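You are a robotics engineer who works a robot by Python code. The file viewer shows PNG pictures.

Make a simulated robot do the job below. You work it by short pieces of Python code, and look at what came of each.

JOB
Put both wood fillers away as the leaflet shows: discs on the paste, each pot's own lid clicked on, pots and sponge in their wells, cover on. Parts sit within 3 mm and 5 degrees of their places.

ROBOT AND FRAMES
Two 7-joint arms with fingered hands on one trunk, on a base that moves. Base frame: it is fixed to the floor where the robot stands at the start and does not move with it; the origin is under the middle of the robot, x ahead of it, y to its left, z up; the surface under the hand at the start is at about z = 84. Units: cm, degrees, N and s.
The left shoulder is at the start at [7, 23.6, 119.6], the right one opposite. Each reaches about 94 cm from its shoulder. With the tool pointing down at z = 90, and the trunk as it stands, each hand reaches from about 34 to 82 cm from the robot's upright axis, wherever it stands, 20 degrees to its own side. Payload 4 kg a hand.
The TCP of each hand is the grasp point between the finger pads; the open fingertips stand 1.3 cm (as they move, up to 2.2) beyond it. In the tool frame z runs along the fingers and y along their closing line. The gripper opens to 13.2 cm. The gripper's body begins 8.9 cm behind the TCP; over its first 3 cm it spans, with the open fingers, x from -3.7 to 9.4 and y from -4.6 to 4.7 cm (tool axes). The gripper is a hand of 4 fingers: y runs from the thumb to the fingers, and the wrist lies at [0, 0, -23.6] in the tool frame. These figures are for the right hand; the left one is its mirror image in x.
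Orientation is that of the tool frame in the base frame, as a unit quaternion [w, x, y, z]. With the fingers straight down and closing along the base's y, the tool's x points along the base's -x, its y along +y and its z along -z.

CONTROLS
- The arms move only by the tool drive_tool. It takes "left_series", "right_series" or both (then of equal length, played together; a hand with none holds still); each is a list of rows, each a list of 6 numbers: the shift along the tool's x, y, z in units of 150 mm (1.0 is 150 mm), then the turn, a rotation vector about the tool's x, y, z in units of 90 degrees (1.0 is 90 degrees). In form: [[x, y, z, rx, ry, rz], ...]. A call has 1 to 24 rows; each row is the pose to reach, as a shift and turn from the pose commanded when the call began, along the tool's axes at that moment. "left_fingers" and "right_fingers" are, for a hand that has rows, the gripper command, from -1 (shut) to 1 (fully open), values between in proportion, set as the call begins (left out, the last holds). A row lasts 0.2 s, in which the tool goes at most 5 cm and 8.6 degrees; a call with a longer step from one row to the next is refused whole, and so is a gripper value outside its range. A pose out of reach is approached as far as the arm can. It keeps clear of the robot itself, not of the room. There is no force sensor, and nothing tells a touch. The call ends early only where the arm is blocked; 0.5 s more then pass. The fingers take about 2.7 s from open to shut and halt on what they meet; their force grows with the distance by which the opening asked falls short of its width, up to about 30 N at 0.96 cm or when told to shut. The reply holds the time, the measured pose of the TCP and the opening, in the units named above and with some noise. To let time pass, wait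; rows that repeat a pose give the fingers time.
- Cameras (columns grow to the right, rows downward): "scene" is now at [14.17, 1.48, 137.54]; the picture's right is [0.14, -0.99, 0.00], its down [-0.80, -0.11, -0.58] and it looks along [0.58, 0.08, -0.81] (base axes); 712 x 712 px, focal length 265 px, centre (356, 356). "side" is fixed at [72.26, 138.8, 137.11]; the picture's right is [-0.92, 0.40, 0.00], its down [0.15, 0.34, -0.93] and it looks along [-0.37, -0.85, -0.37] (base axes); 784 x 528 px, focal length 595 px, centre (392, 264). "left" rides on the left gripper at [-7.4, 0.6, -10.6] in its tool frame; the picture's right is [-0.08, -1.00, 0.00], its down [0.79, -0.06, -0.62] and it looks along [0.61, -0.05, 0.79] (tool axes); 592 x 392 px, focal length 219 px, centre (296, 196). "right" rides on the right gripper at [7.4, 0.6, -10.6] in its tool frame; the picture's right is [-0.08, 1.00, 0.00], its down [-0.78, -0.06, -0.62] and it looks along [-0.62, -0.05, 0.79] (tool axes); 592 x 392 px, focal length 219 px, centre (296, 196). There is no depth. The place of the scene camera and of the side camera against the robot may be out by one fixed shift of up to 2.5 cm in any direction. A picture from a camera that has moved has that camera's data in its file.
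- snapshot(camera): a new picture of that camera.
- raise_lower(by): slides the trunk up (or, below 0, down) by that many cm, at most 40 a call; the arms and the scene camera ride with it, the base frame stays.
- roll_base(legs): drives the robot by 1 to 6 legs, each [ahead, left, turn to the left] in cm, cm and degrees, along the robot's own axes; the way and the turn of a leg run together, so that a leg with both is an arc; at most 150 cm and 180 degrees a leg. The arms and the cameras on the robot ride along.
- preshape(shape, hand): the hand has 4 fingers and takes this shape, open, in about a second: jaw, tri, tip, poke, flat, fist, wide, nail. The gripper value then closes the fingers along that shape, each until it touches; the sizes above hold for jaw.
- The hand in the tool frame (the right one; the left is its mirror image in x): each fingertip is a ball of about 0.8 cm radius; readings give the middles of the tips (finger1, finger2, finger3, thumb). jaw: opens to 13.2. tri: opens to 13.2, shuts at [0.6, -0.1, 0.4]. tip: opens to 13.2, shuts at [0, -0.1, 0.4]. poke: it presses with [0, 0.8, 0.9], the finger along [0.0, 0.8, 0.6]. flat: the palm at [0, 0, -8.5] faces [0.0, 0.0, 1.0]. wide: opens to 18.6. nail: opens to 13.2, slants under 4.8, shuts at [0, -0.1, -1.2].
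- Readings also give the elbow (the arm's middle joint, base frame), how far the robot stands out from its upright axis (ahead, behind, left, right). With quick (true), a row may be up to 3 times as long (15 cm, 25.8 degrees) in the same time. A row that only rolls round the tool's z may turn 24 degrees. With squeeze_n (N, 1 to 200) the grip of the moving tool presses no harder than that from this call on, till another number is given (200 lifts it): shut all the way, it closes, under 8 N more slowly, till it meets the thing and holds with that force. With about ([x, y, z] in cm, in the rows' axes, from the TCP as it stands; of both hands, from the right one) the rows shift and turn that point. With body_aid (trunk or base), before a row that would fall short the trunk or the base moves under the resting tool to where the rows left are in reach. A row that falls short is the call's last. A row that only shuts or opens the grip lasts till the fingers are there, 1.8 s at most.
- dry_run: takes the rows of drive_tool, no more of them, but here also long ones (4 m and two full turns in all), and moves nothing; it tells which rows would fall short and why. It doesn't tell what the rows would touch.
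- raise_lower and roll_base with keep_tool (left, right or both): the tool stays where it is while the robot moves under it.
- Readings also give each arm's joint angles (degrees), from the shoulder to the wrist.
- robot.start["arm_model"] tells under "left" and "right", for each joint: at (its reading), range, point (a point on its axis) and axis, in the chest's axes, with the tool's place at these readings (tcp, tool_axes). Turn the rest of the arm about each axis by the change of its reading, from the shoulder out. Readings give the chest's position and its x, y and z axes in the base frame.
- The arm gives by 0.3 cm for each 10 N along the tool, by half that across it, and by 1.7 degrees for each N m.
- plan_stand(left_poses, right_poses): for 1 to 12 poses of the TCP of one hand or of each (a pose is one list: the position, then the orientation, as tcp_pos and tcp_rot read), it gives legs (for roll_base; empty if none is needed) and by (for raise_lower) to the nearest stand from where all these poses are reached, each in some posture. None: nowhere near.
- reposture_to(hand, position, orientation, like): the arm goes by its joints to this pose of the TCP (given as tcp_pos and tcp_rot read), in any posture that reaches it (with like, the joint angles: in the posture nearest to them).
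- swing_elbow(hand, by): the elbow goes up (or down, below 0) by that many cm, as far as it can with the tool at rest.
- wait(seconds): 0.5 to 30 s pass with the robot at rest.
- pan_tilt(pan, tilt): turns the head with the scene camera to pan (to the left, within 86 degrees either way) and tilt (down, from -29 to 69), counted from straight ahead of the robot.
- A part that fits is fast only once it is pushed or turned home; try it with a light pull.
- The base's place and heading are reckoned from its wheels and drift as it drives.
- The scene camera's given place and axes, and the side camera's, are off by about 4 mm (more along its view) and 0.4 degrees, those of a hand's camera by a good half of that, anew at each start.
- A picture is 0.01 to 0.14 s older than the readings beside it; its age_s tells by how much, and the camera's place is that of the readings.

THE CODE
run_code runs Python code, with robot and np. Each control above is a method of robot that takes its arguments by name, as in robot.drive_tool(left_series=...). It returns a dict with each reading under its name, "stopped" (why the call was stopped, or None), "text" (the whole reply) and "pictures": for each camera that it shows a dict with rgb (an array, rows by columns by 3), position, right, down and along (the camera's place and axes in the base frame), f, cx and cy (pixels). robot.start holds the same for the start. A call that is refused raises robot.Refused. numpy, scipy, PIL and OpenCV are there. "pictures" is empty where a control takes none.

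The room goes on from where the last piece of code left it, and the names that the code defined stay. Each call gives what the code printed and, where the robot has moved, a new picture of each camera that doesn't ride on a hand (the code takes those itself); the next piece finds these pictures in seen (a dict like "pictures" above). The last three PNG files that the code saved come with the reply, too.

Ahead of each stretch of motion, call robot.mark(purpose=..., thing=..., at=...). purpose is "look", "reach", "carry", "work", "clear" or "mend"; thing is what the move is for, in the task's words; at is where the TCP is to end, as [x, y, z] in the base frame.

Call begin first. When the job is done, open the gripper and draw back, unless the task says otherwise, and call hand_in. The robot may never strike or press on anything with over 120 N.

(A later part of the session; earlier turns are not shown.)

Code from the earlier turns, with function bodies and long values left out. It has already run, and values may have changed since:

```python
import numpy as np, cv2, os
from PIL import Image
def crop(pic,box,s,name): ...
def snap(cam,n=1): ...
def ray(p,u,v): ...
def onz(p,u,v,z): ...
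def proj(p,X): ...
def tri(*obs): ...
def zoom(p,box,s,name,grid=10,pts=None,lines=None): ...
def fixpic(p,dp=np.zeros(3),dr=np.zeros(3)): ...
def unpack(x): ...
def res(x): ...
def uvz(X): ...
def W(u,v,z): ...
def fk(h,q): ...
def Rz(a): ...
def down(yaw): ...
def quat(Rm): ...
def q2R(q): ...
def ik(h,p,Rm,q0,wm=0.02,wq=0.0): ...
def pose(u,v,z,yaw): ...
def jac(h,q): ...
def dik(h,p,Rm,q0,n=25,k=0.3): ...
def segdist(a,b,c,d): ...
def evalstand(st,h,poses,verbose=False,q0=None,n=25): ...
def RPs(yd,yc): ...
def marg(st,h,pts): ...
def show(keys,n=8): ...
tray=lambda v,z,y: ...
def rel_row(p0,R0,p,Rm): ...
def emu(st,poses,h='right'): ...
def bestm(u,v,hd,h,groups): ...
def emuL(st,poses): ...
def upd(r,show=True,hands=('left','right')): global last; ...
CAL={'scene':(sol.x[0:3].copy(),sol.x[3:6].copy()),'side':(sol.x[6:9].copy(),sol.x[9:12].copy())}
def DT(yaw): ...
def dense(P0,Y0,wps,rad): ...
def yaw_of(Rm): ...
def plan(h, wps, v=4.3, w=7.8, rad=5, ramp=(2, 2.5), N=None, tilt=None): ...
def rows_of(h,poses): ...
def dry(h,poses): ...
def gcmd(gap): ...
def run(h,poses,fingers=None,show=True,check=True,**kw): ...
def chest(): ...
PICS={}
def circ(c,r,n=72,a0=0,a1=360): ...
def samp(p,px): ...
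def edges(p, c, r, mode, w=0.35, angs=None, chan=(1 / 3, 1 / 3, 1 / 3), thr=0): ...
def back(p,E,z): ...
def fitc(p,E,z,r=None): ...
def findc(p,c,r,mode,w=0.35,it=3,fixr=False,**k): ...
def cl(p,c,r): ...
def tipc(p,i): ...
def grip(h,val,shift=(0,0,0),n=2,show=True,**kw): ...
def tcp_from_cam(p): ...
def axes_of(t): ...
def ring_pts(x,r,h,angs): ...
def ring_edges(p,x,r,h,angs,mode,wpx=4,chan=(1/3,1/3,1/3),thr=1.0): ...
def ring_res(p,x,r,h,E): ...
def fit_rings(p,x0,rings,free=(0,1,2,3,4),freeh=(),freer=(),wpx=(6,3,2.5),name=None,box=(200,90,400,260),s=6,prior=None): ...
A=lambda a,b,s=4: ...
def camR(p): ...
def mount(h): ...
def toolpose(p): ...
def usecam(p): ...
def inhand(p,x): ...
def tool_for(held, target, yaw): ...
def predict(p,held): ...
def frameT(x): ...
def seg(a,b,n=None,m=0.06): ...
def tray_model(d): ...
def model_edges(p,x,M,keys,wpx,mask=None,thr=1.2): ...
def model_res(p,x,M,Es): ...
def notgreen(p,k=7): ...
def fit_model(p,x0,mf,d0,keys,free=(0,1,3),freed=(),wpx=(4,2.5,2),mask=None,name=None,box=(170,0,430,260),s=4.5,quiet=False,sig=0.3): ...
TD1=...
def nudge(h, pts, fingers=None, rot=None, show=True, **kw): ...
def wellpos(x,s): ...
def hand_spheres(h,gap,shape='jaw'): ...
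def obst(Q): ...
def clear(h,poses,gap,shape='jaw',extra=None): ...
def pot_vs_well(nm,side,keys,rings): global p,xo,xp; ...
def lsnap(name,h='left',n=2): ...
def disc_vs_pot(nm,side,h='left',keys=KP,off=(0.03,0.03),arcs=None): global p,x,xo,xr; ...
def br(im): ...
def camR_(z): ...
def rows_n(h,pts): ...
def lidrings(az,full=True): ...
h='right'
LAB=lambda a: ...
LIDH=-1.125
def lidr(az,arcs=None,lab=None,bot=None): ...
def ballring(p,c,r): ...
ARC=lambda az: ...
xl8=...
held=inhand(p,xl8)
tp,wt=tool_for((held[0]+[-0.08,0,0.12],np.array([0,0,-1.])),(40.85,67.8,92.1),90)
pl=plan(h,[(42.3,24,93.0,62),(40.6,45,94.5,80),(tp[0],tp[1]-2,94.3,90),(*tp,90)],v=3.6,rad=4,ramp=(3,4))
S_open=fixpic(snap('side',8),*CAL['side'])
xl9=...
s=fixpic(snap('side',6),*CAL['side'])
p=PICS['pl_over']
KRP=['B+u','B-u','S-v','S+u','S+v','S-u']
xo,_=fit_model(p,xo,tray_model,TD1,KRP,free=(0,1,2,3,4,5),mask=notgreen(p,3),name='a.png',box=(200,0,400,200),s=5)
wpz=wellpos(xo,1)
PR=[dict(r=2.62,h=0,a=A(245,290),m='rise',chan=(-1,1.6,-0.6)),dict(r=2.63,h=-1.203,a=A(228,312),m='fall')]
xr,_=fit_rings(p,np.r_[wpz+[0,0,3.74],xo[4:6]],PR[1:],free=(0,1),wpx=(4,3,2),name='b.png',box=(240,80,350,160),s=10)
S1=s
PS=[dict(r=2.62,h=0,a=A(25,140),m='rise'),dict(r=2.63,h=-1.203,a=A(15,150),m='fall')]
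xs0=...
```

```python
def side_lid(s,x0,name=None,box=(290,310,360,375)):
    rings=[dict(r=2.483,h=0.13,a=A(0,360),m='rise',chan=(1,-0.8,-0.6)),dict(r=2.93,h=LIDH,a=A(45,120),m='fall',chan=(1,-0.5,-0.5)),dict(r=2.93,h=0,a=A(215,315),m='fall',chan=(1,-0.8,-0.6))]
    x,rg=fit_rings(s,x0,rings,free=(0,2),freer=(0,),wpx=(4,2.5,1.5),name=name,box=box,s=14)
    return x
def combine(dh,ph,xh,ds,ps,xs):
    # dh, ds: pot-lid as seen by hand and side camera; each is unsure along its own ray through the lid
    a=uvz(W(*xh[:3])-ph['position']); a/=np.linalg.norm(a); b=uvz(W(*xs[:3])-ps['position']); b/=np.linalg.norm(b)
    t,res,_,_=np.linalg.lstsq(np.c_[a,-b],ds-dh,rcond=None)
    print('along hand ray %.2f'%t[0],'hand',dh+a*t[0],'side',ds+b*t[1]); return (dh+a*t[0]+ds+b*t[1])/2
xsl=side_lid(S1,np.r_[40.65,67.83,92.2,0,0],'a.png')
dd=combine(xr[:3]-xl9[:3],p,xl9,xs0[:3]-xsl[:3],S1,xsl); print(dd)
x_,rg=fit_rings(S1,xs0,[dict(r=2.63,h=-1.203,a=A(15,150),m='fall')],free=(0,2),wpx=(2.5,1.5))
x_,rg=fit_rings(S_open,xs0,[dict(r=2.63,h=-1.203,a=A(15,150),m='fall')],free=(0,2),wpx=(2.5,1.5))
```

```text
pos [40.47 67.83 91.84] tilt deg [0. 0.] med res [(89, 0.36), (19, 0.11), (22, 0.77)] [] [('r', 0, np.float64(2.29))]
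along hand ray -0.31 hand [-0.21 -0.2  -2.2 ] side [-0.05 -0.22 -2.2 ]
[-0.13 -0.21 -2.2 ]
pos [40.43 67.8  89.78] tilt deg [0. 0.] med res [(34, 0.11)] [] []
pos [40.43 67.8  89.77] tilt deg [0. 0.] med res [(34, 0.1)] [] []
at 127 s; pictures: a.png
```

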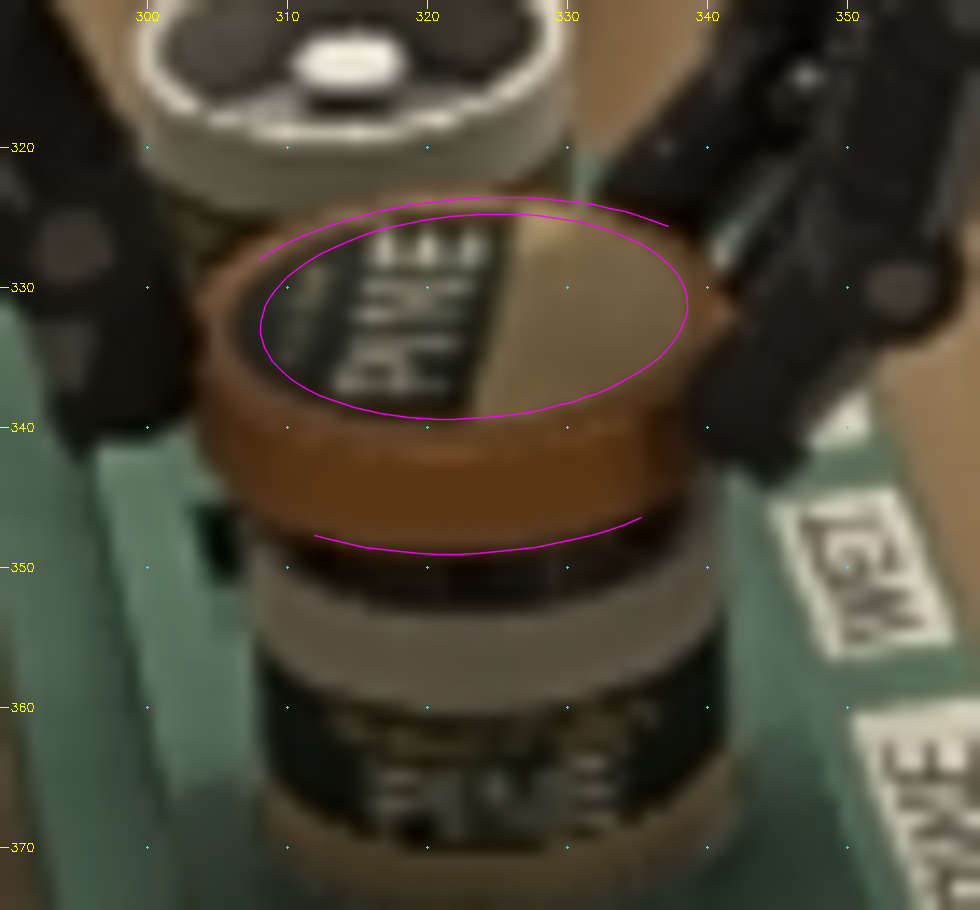

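```python
def side_lid(s,x0,name=None,box=(290,310,360,375),dark=A(-95,85),fr=()):
    L=(0.6,0.4,0)
    rings=[dict(r=2.483,h=0.13,a=dark,m='rise',chan=L),dict(r=2.93,h=LIDH,a=A(45,120),m='fall',chan=L),
           dict(r=2.93,h=0,a=np.r_[A(-30,0),A(175,200)],m='fall',chan=L)]
    x,rg=fit_rings(s,x0,rings,free=(0,2),freer=fr,wpx=(2.5,1.5,1.5),name=name,box=box,s=14)
    return x
xsl=side_lid(S1,np.r_[40.62,67.83,91.9,0,0],'a.png')
side_lid(S1,xsl,fr=(0,2))
dd=combine(xr[:3]-xl9[:3],p,xl9,np.r_[40.44,67.8,89.76]-xsl[:3],S1,xsl); print(dd)
```

```text
pos [40.56 67.83 91.87] tilt deg [0. 0.] med res [(46, 0.13), (19, 0.04), (15, 0.57)] [] []
pos [40.62 67.83 91.88] tilt deg [0. 0.] med res [(46, 0.09), (19, 0.07), (15, 0.41)] [] [('r', 0, np.float64(2.421)), ('r', 2, np.float64(2.81))]
along hand ray -0.30 hand [-0.21 -0.2  -2.21] side [-0.14 -0.21 -2.21]
[-0.17 -0.2  -2.21]
at 127 s; pictures: a.png
```

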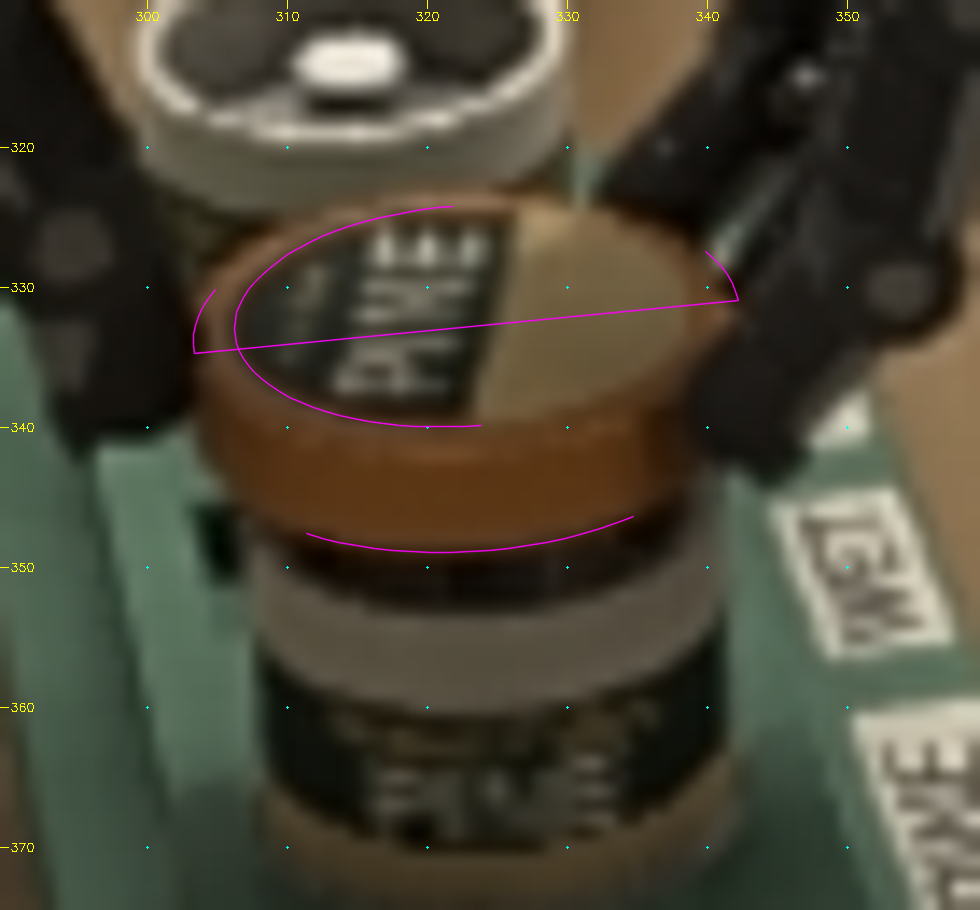

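```python
K=1.021; LR=2.93*K; LIDH=-1.125*K; LABR=2.483*K; LABH=0.13*K
def lidr(az,arcs=None,lab=None,bot=None):
    return [dict(r=LR,h=0,a=(A(0,360) if arcs is None else arcs),m='fall',chan=(1,-0.3,-0.5)),
       dict(r=LR,h=LIDH,a=(A(-35,35)+az if bot is None else bot),m='fall',chan=(1,-0.3,-0.5)),
       dict(r=LABR,h=LABH,a=(A(0,360) if lab is None else lab),m='rise',chan=(1,-0.6,-0.3))]
def side_lid(s,x0,name=None,box=(290,310,360,385),dark=A(-95,85),bot=True):
    L=(0.6,0.4,0)
    rings=[dict(r=2.44,h=LABH,a=dark,m='rise',chan=L)]+([dict(r=2.93,h=LIDH,a=A(45,120),m='fall',chan=L)] if bot else [])
    x,rg=fit_rings(s,x0,rings,free=(0,2),wpx=(4,2.5,1.5),name=name,box=box,s=13)
    return x
def lid_vs_pot(nm,side,keys=KRP,arc=A(235,305),tilt=True):
    global xo,xr,p,xlid,held
    p=lsnap(nm,'right')
    xo,_=fit_model(p,xo,tray_model,TD1,keys,free=(0,1,2,3,4,5),mask=notgreen(p,3),quiet=True); wpz=wellpos(xo,side)
    xlid,rg=fit_rings(p,predict(p,held),lidr(270,ARC(270),bot=A(-25,45)+270),free=(0,1,2,3,4),wpx=(6,4,3,2),name='a.png',box=(210,70,380,240))
    held=inhand(p,xlid); print('held',held)
    print('well',wpz,'tray tilt',np.degrees(xo[4:6]),'well-lid',wpz+[0,0,3.74]-xlid[:3])
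    if arc is not None:
        xr,_=fit_rings(p,np.r_[wpz+[0.03,0.04,3.74],xo[4:6]],[dict(r=2.63,h=-1.203,a=arc,m='fall')],free=(0,1),wpx=(2.5,2))
        print('pot-lid',xr[:3]-xlid[:3]); return xr[:3]-xlid[:3]
r=nudge(h,[(-0.19,-0.19,-0.3),(-0.19,-0.19,-0.72),(-0.19,-0.19,-0.72)])
dh=lid_vs_pot('pl_in0',1)
S2=fixpic(snap('side',6),*CAL['side']); xsl=side_lid(S2,np.r_[40.43,67.8,91.2,0,0],'b.png',bot=False)
dd=combine(dh,p,xlid,np.r_[40.44,67.8,89.76]-xsl[:3],S2,xsl); print(dd)
```

```text
t 128.6 stopped None base [16.6, 19.07, 42.3] chest z 142.4
  right uvz [40.91 67.75 91.83] yaw 90.0 tilt [0. 0.] gap 4.75 q [  79.  -10. -114.   57.  -65.    3.   31.] 
     tips [[2.25, 2.48, 0.47], [-0.06, 3.41, 0.6], [-2.28, 2.62, 0.46], [-0.07, -3.7, 0.38]]
pos [40.84 67.81 91.31] tilt deg [-1.26  0.6 ] med res [(45, 0.16), (18, 0.26), (91, 0.09)] [] []
held (array([-0.15, -0.18,  0.34]), array([-0.01,  0.02, -1.  ]))
well [40.72 67.79 86.04] tray tilt [ 0.04 -0.46] well-lid [-0.12 -0.01 -1.53]
pos [40.76 67.84 89.78] tilt deg [ 0.04 -0.46] med res [(18, 0.08)] [] []
pot-lid [-0.08  0.03 -1.53]
pos [40.52 67.8  91.26] tilt deg [0. 0.] med res [(46, 0.13)] [] []
along hand ray -0.04 hand [-0.09  0.01 -1.49] side [-0.07  0.01 -1.49]
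[-0.08  0.01 -1.49]
at 129 s; pictures: scene, side, a.png, b.png
```

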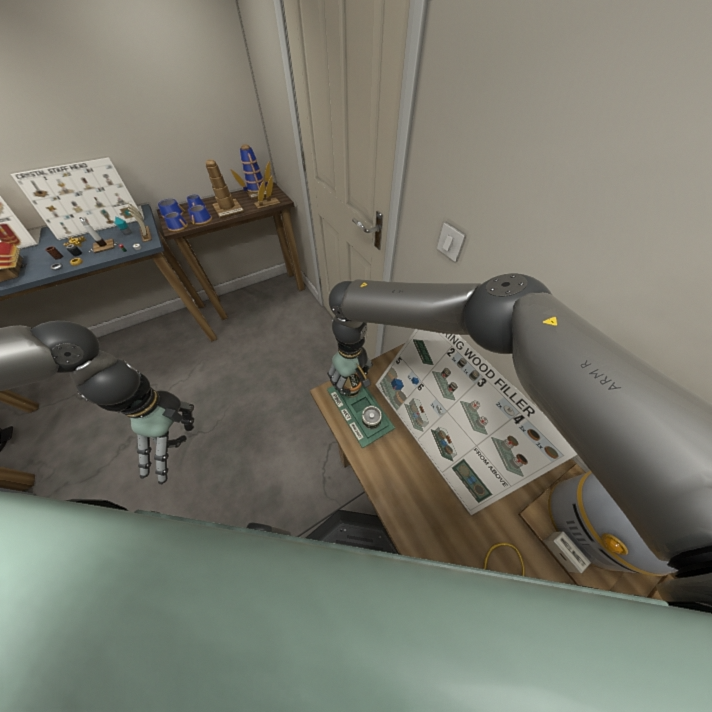

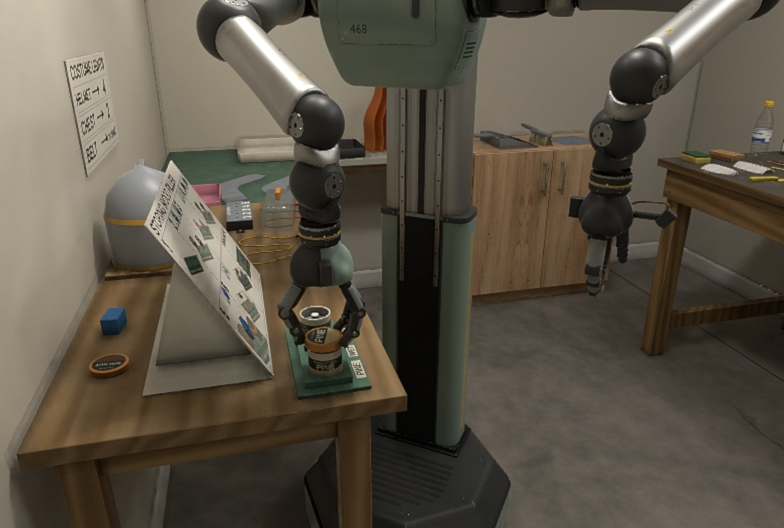

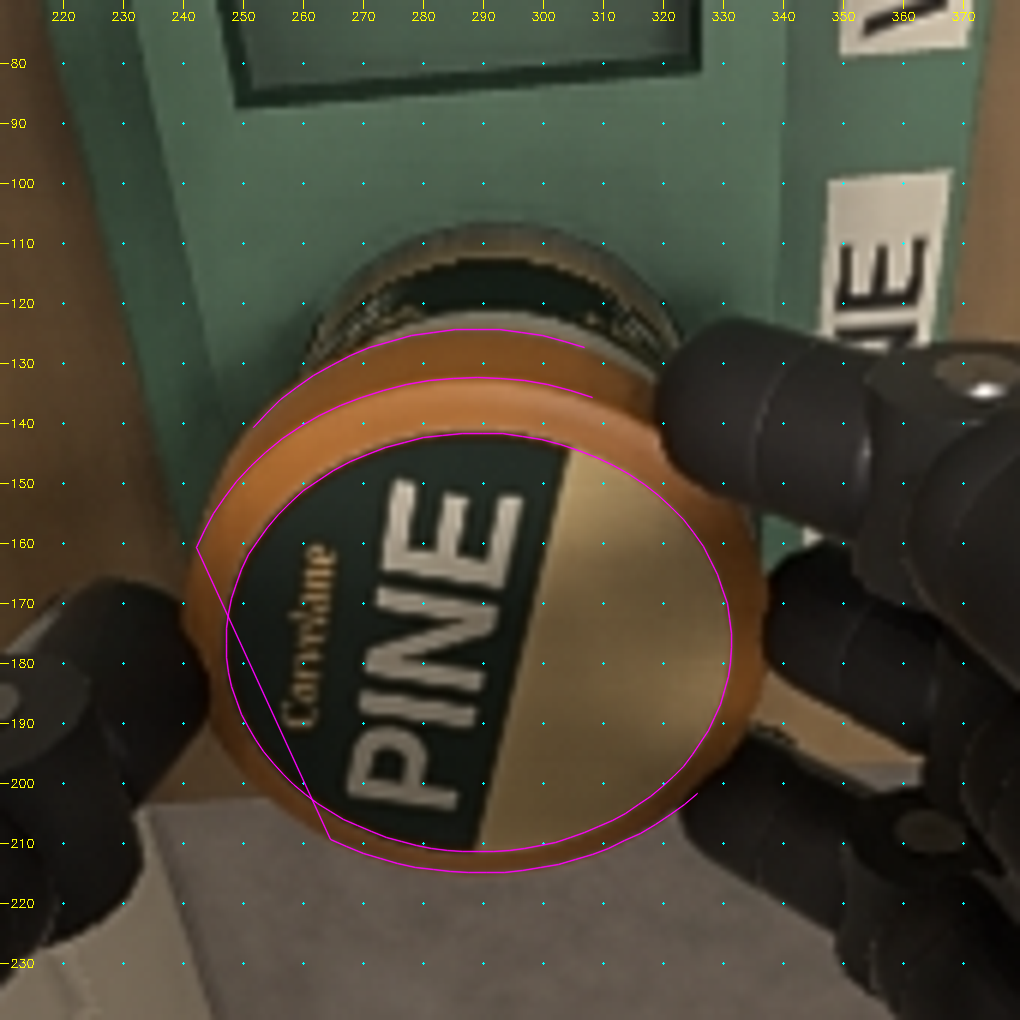

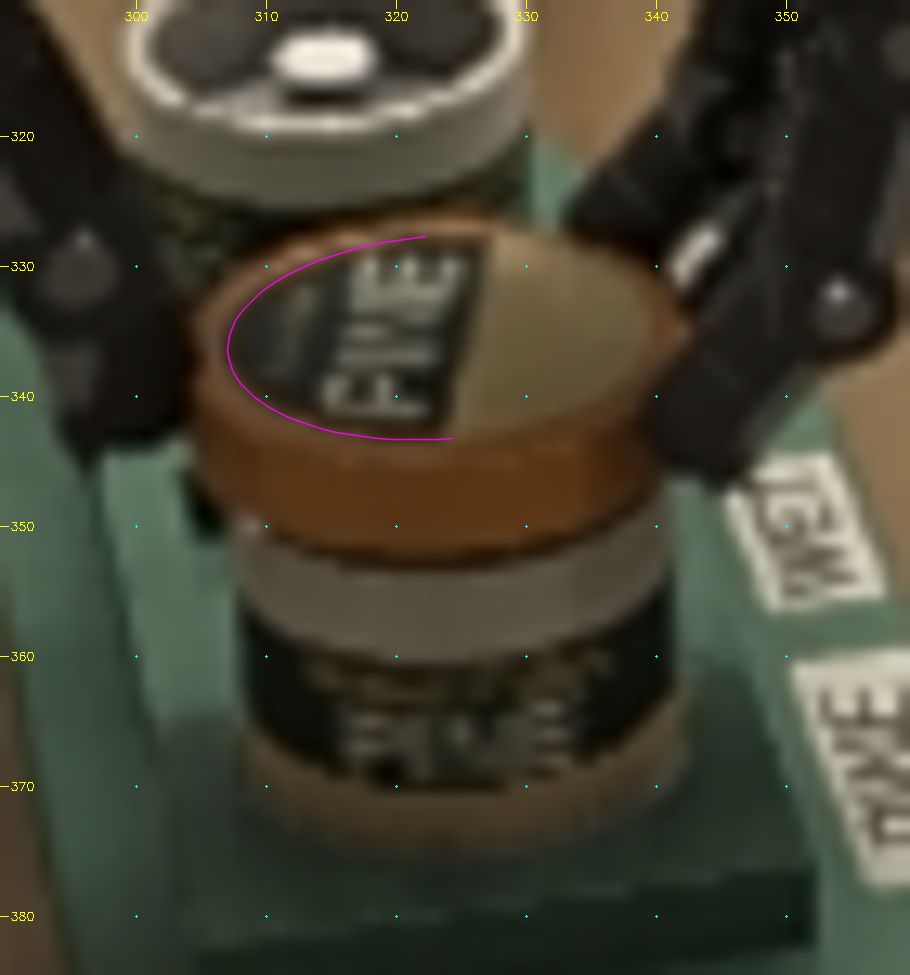

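```python
rot=W(np.radians(0.5),np.radians(0.9),0)
r=nudge(h,[(-0.08,0,-0.1),(-0.08,0,-0.35),(-0.08,0,-0.65),(-0.08,0,-0.95),(-0.08,0,-0.95)],rot=rot)
lid_vs_pot('pl_in1',1,arc=None)
S2=fixpic(snap('side',6),*CAL['side']); xsl=side_lid(S2,np.r_[40.43,67.8,90.4,0,0],'b.png',bot=False)
print(np.r_[40.44,67.8,89.76]-xsl[:3])
```

```text
t 129.8 stopped None base [16.6, 19.07, 42.3] chest z 142.4
  right uvz [40.85 67.67 90.79] yaw 90.0 tilt [-1.01  0.41] gap 4.75 q [  78.   -9. -114.   57.  -64.    3.   30.] 
     tips [[2.25, 2.48, 0.47], [-0.06, 3.41, 0.6], [-2.28, 2.62, 0.46], [-0.07, -3.7, 0.38]]
pos [40.84 67.75 90.5 ] tilt deg [0.13 0.25] med res [(45, 0.28), (18, 0.18), (91, 0.1)] [] []
held (array([-0.14, -0.17,  0.31]), array([-0.01,  0.01, -1.  ]))
well [40.71 67.84 86.15] tray tilt [ 0.01 -0.36] well-lid [-0.13  0.09 -0.61]
pos [40.55 67.8  90.36] tilt deg [0. 0.] med res [(46, 0.13)] [] []
[-0.11  0.   -0.6 ]
at 130 s; pictures: scene, side, a.png, b.png
```

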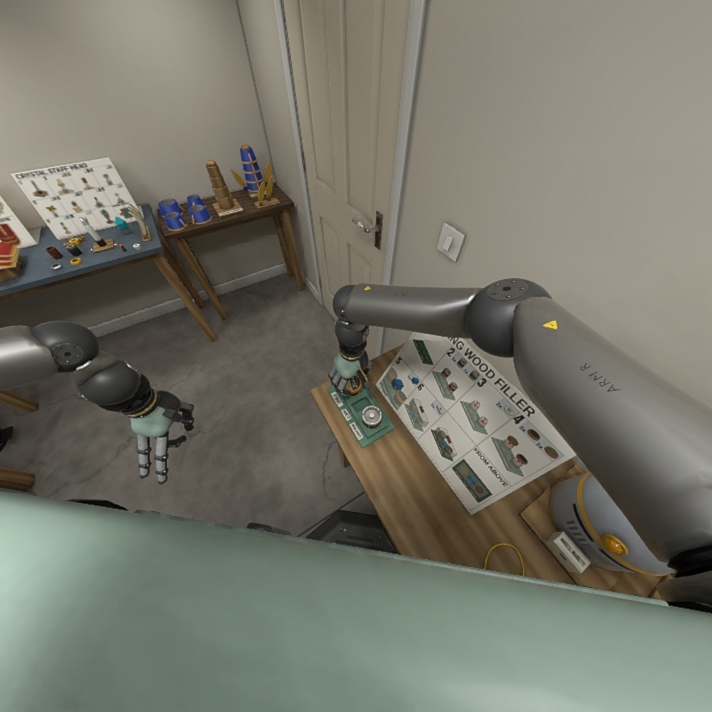

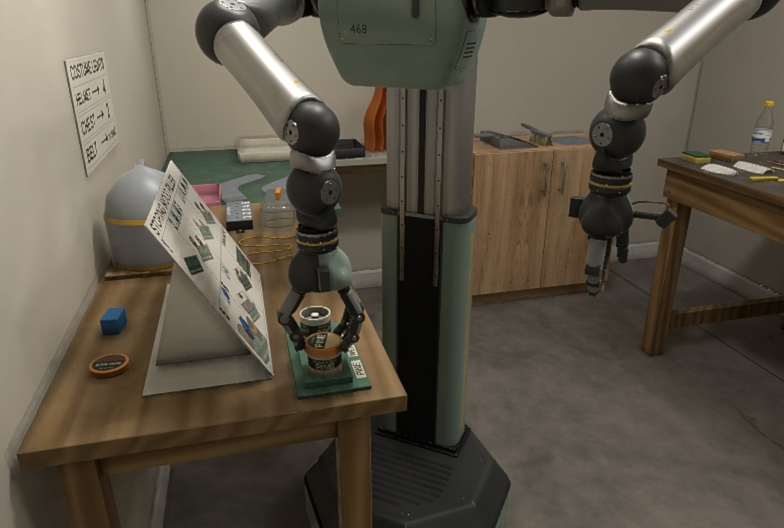

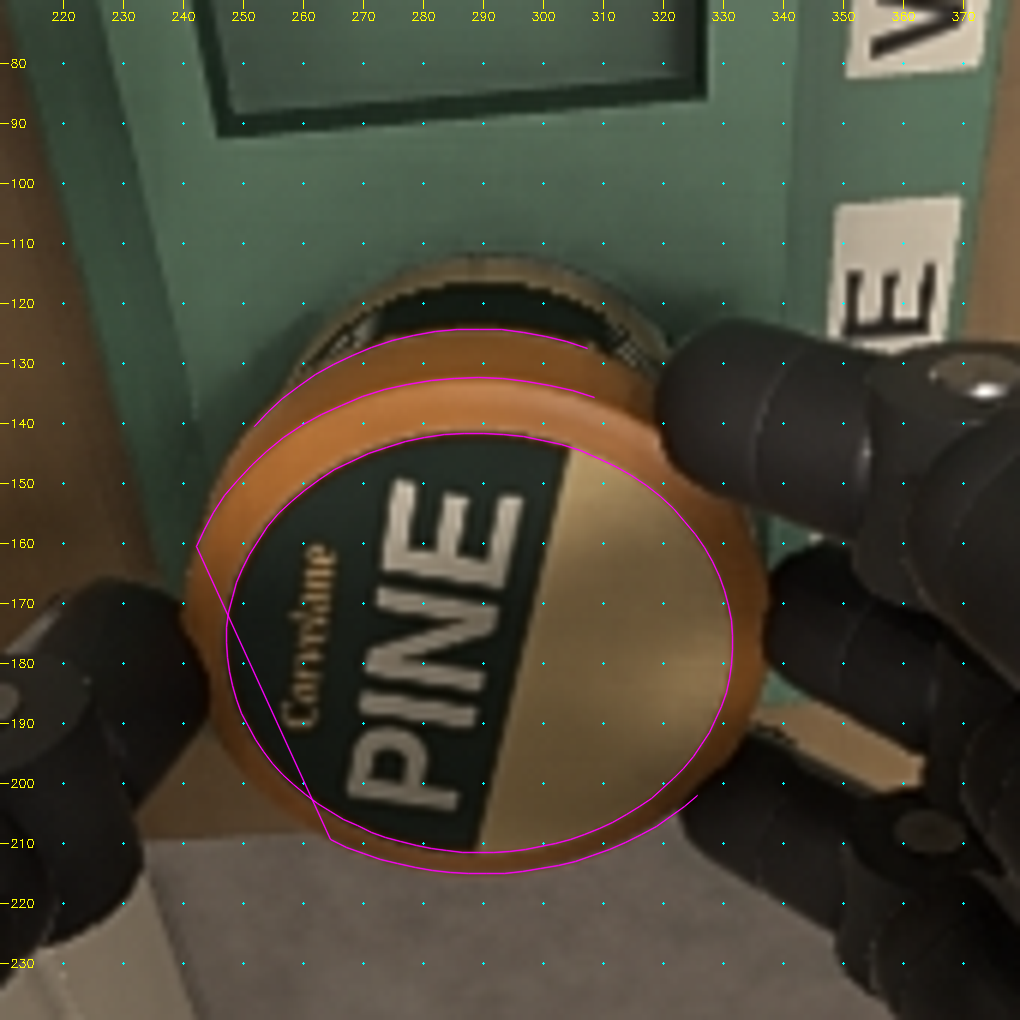

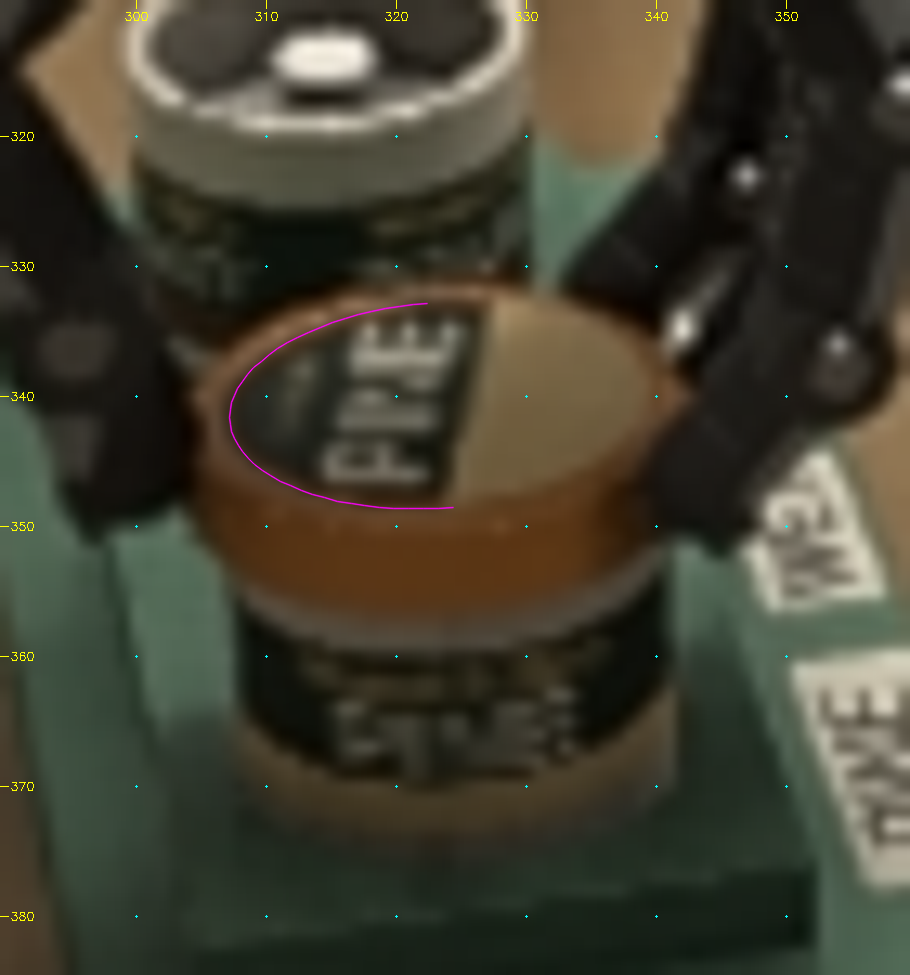

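```python
robot.mark(purpose='work',thing='pine lid',at=list(W(40.72,67.8,90.1)))
r=nudge(h,[(-0.12,0.1,-0.15),(-0.12,0.1,-0.35),(-0.12,0.1,-0.55),(-0.12,0.1,-0.7),(-0.12,0.1,-0.7)])
lid_vs_pot('pl_in2',1,arc=None)
S2=fixpic(snap('side',6),*CAL['side']); xsl=side_lid(S2,np.r_[40.43,67.8,90.0,0,0],'b.png',bot=False)
print(np.r_[40.44,67.8,89.76]-xsl[:3])
```

```text
t 131.0 stopped None base [16.6, 19.07, 42.3] chest z 142.41
  right uvz [40.63 67.64 90.33] yaw 90.0 tilt [-1.01  0.41] gap 4.74 q [  78.  -10. -115.   55.  -64.    3.   29.] 
     tips [[2.25, 2.48, 0.47], [-0.06, 3.41, 0.6], [-2.28, 2.62, 0.46], [-0.07, -3.7, 0.38]]
pos [40.82 67.8  90.01] tilt deg [-0.03  0.82] med res [(45, 0.23), (18, 0.18), (91, 0.11)] [] []
held (array([-0.12, -0.17,  0.23]), array([-0.02,  0.02, -1.  ]))
well [40.79 67.78 86.07] tray tilt [-0.05 -0.32] well-lid [-0.03 -0.02 -0.21]
pos [40.45 67.8  89.89] tilt deg [0. 0.] med res [(46, 0.1)] [] []
[-0.01  0.   -0.13]
at 131 s; pictures: scene, side, a.png, b.png
```

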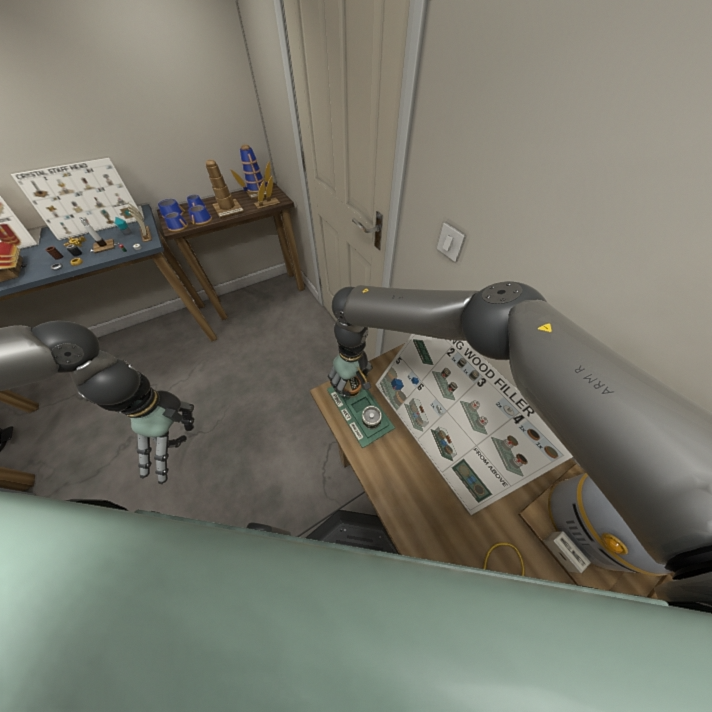

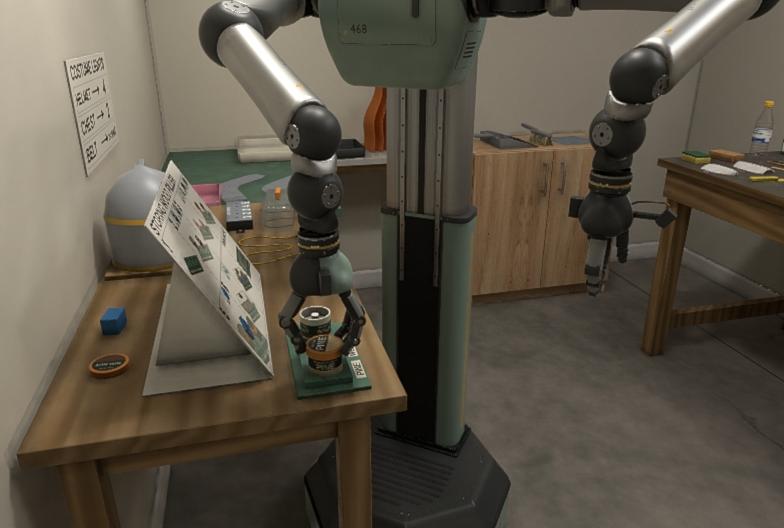

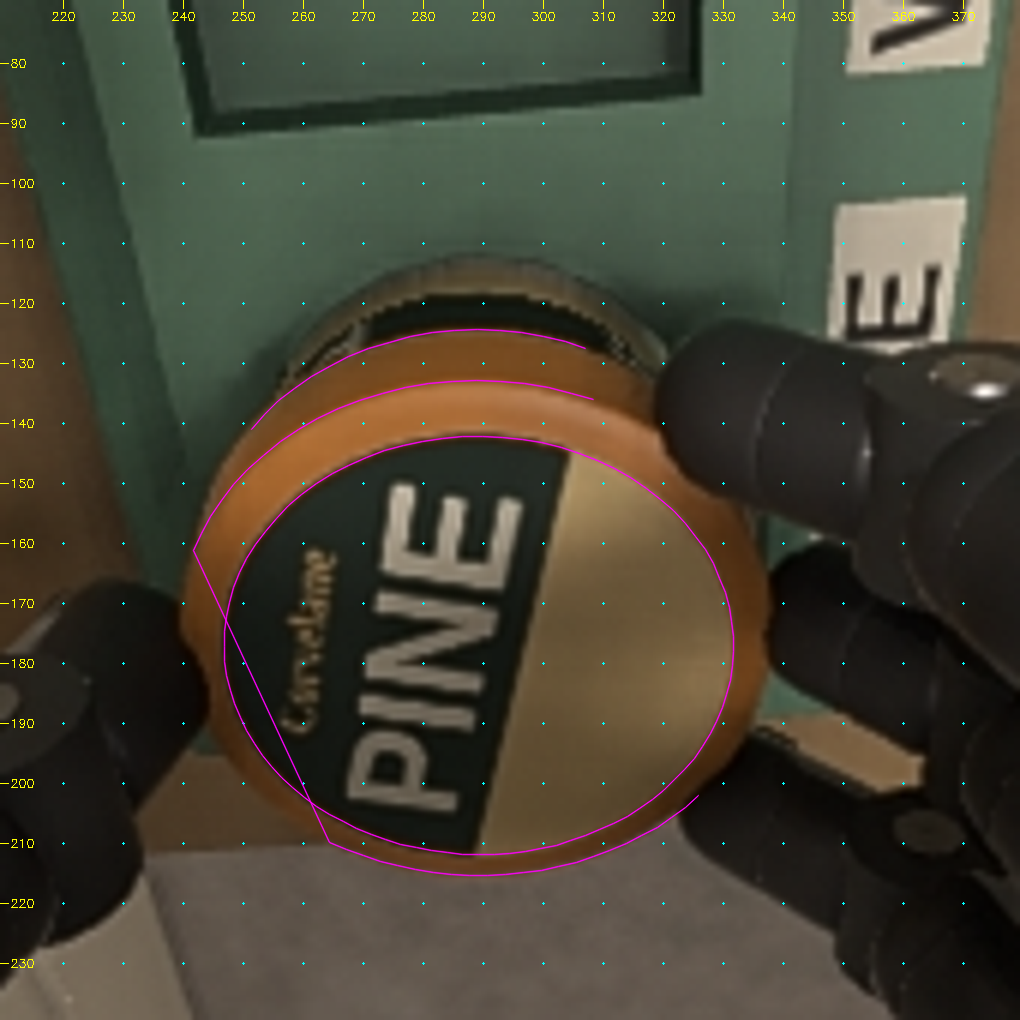

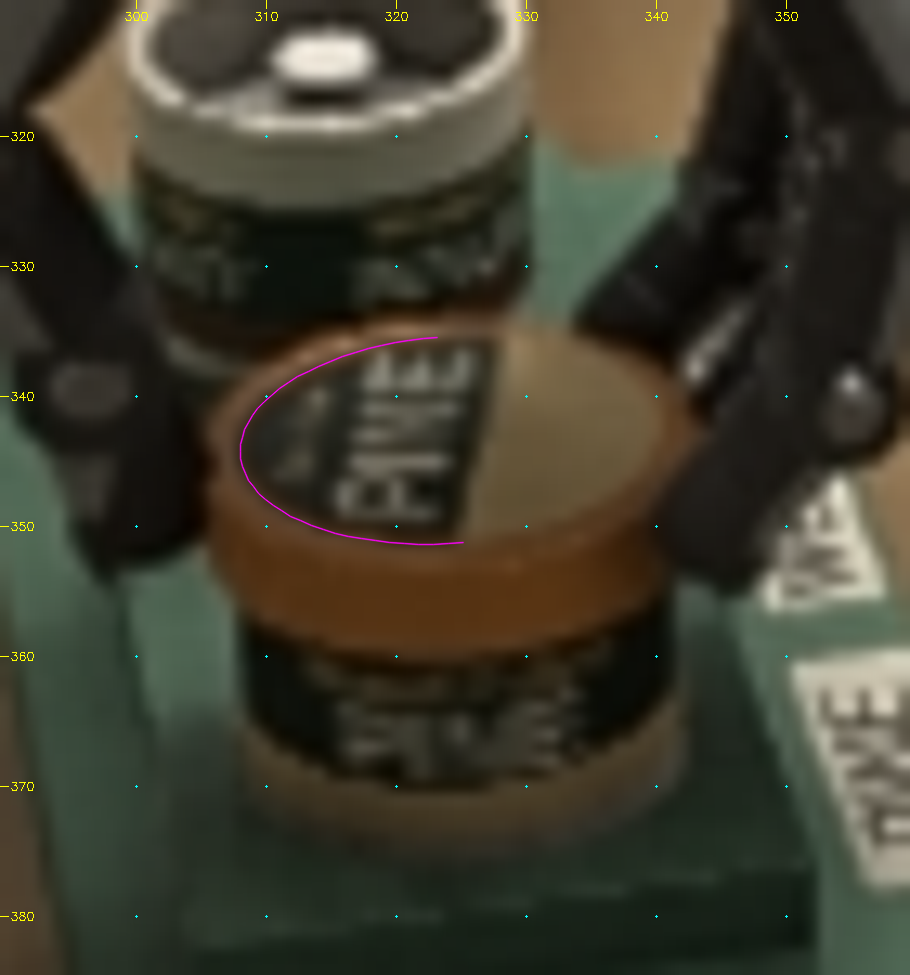

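```python
r=nudge(h,[(0,0,-0.2),(0,0,-0.4)],show=True)
r=nudge(h,[(0,0,-z) for z in (0.05,0.1,0.2,0.35,0.5,0.65,0.8,0.8,0.8)],fingers=-1,squeeze_n=25)
lid_vs_pot('pl_press',1,arc=None)
S2=fixpic(snap('side',6),*CAL['side']); xsl=side_lid(S2,np.r_[40.43,67.8,89.85,0,0],'b.png',bot=False)
print(np.r_[40.44,67.8,89.76]-xsl[:3], uvz(toolpose(p)[0]))
```

```text
t 131.6 stopped None base [16.6, 19.07, 42.3] chest z 142.41
  right uvz [40.7  67.74 90.32] yaw 89.8 tilt [-0.93  0.5 ] gap 4.77 q [  77.  -10. -115.   55.  -63.    3.   29.] 
     tips [[2.25, 2.48, 0.47], [-0.06, 3.41, 0.6], [-2.28, 2.62, 0.46], [0.01, -3.76, 0.34]]
t 133.5 stopped None base [16.6, 19.06, 42.3] chest z 142.39
  right uvz [40.83 67.77 90.02] yaw 89.8 tilt [-0.69  0.6 ] gap 4.71 q [  77.  -11. -115.   53.  -63.    3.   29.] 
     tips [[2.37, 2.23, 0.32], [-0.02, 3.34, 0.43], [-2.3, 2.41, 0.51], [0.0, -3.74, 0.32]]
pos [40.76 67.84 90.01] tilt deg [-0.57  0.97] med res [(45, 0.23), (18, 0.12), (91, 0.09)] [] []
held (array([-0.11, -0.16, -0.09]), array([-0.03,  0.02, -1.  ]))
well [40.74 67.78 86.1 ] tray tilt [-0.09 -0.36] well-lid [-0.02 -0.06 -0.17]
pos [40.44 67.8  89.86] tilt deg [0. 0.] med res [(46, 0.11)] [] []
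[-0.   0.  -0.1] [40.59 67.74 89.92]
at 134 s; pictures: scene, side, a.png, b.png
```

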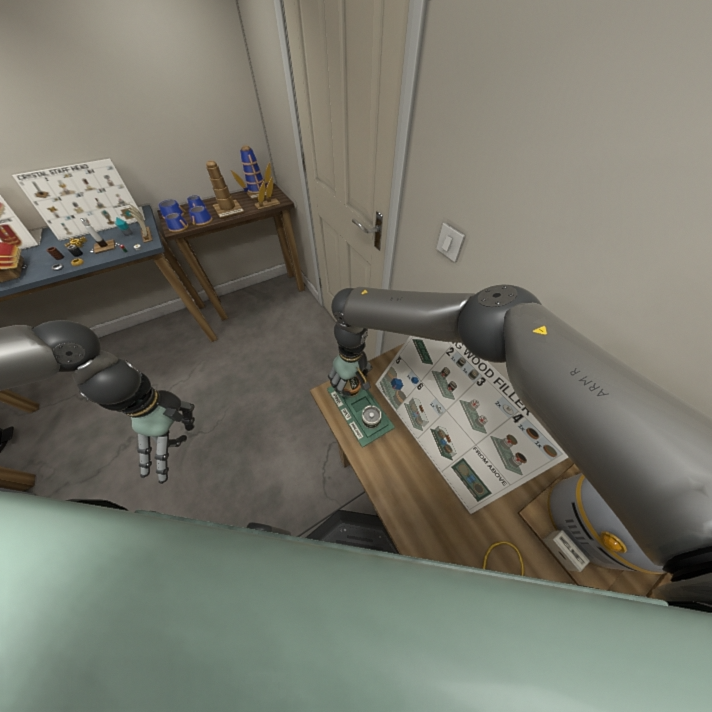

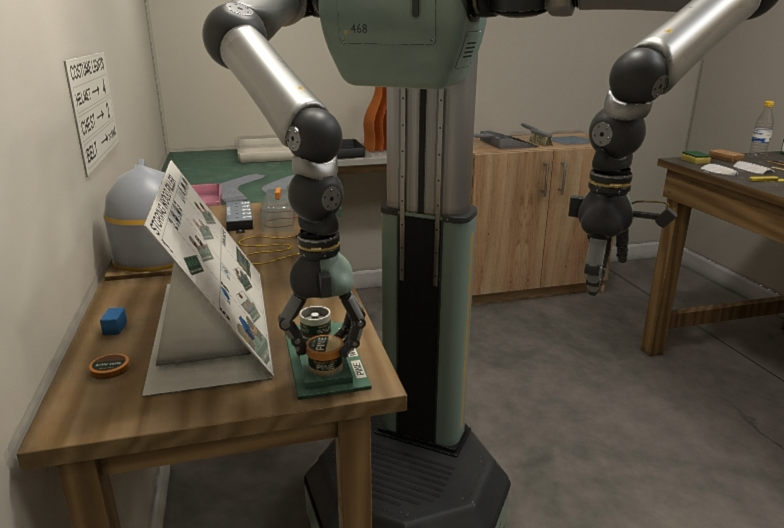

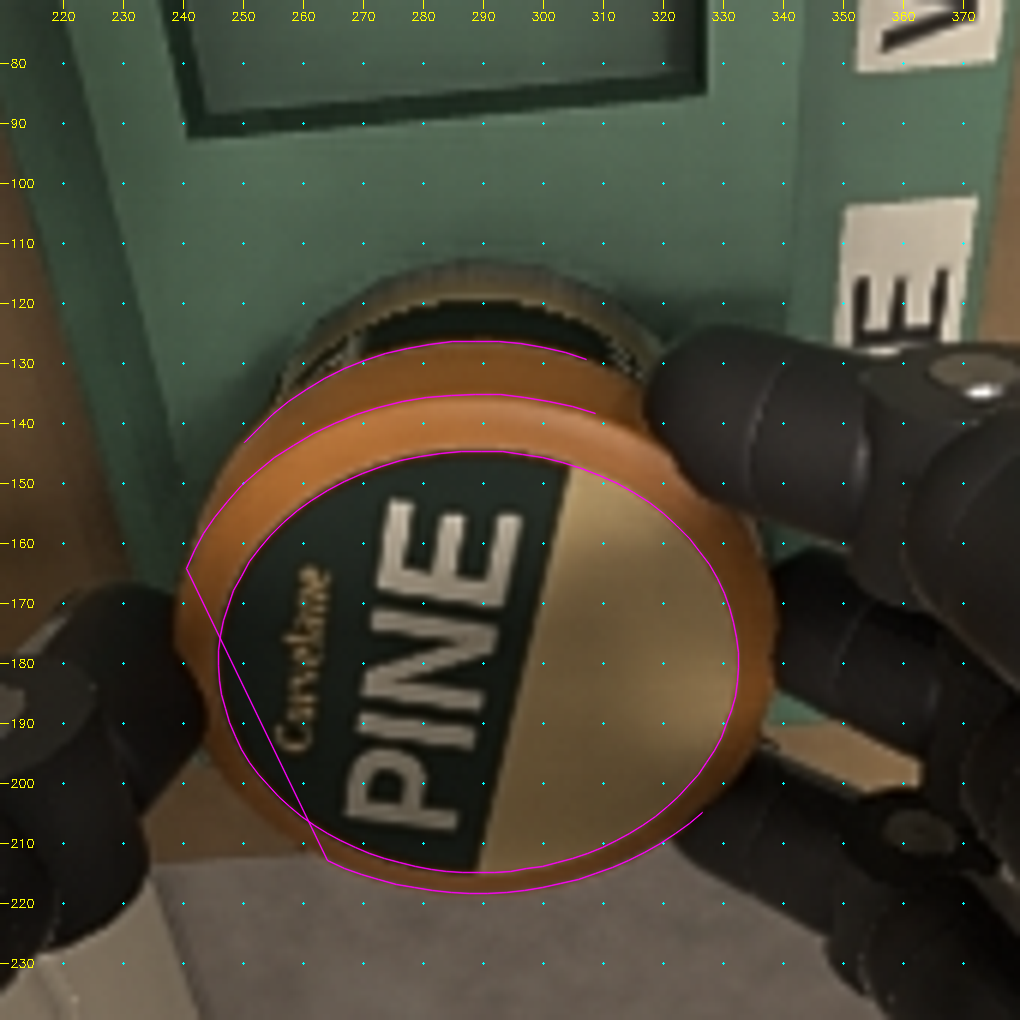

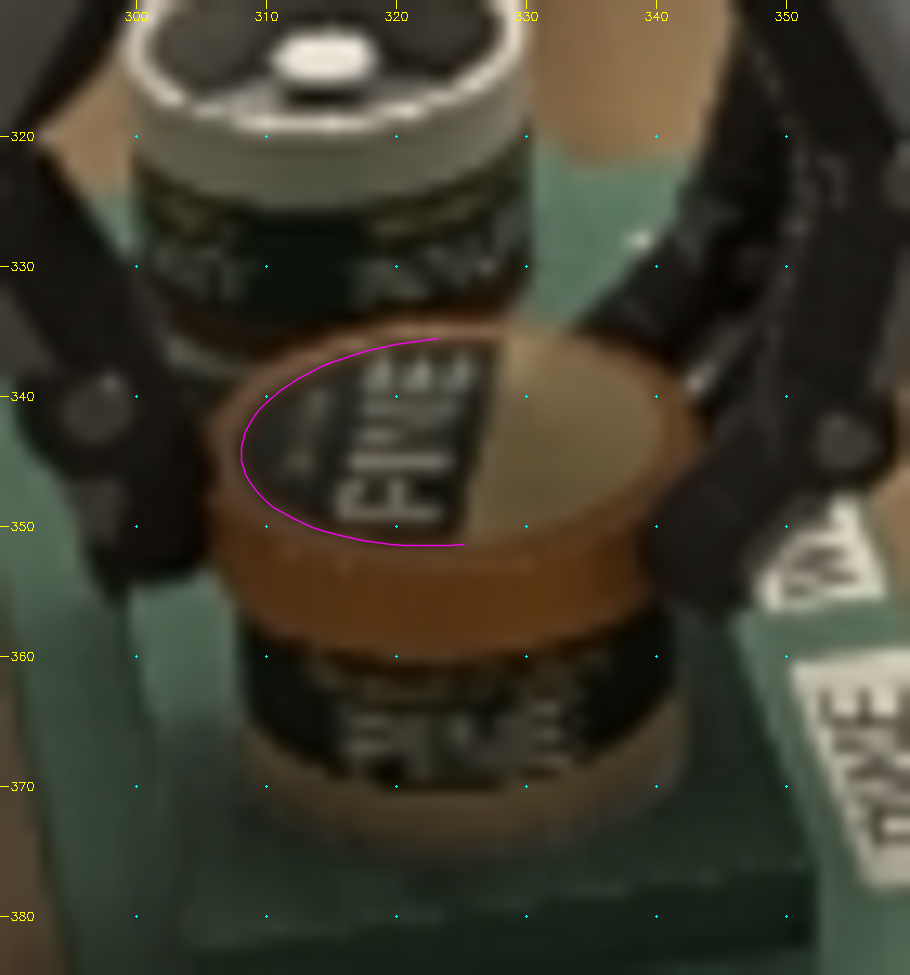

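```python
S_press=S2
r=nudge(h,[(0,0,z) for z in (0.4,0.8,1.15,1.45,1.7,1.7)])
lid_vs_pot('pl_pull',1,arc=None)
S2=fixpic(snap('side',6),*CAL['side']); xsl=side_lid(S2,np.r_[40.43,67.8,90.3,0,0],'b.png',bot=False)
print(np.r_[40.44,67.8,89.76]-xsl[:3], uvz(toolpose(p)[0]))
LB=lambda hh=-3.0:[dict(r=2.63,h=hh,a=A(30,135),m='rise',chan=(.6,.4,0))]
x_,rg=fit_rings(S_open,np.r_[40.44,67.8,89.76,0,0],LB(),free=(),freeh=(0,),wpx=(3,2)); HLB=rg[0]['h']
for s_ in (S_press,S2): fit_rings(s_,np.r_[40.44,67.8,89.76+0.3*(s_ is S2),0,0],LB(HLB),free=(0,2),wpx=(3,2))
```

```text
t 134.9 stopped None base [16.6, 19.07, 42.3] chest z 142.4
  right uvz [40.85 67.78 90.57] yaw 90.0 tilt [-0.84  0.42] gap 4.7 q [  78.  -10. -114.   56.  -64.    2.   30.] 
     tips [[2.27, 2.28, 0.47], [0.0, 3.32, 0.47], [-2.28, 2.45, 0.47], [-0.03, -3.6, 0.32]]
pos [40.67 67.76 90.48] tilt deg [-0.46  0.85] med res [(45, 0.18), (18, 0.2), (91, 0.1)] [] []
held (array([-0.14, -0.15,  0.12]), array([-0.02,  0.02, -1.  ]))
well [40.69 67.68 86.14] tray tilt [-0.05 -0.48] well-lid [ 0.02 -0.08 -0.6 ]
pos [40.37 67.8  90.26] tilt deg [0. 0.] med res [(45, 0.1)] [] []
[ 0.07  0.   -0.5 ] [40.53 67.62 90.59]
pos [40.44 67.8  89.76] tilt deg [0. 0.] med res [(27, 0.21)] [('h', 0, np.float64(-2.92))] []
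pos [40.46 67.8  89.77] tilt deg [0. 0.] med res [(27, 0.24)] [] []
pos [40.42 67.8  90.15] tilt deg [0. 0.] med res [(27, 0.25)] [] []
at 135 s; pictures: scene, side, a.png, b.png
```

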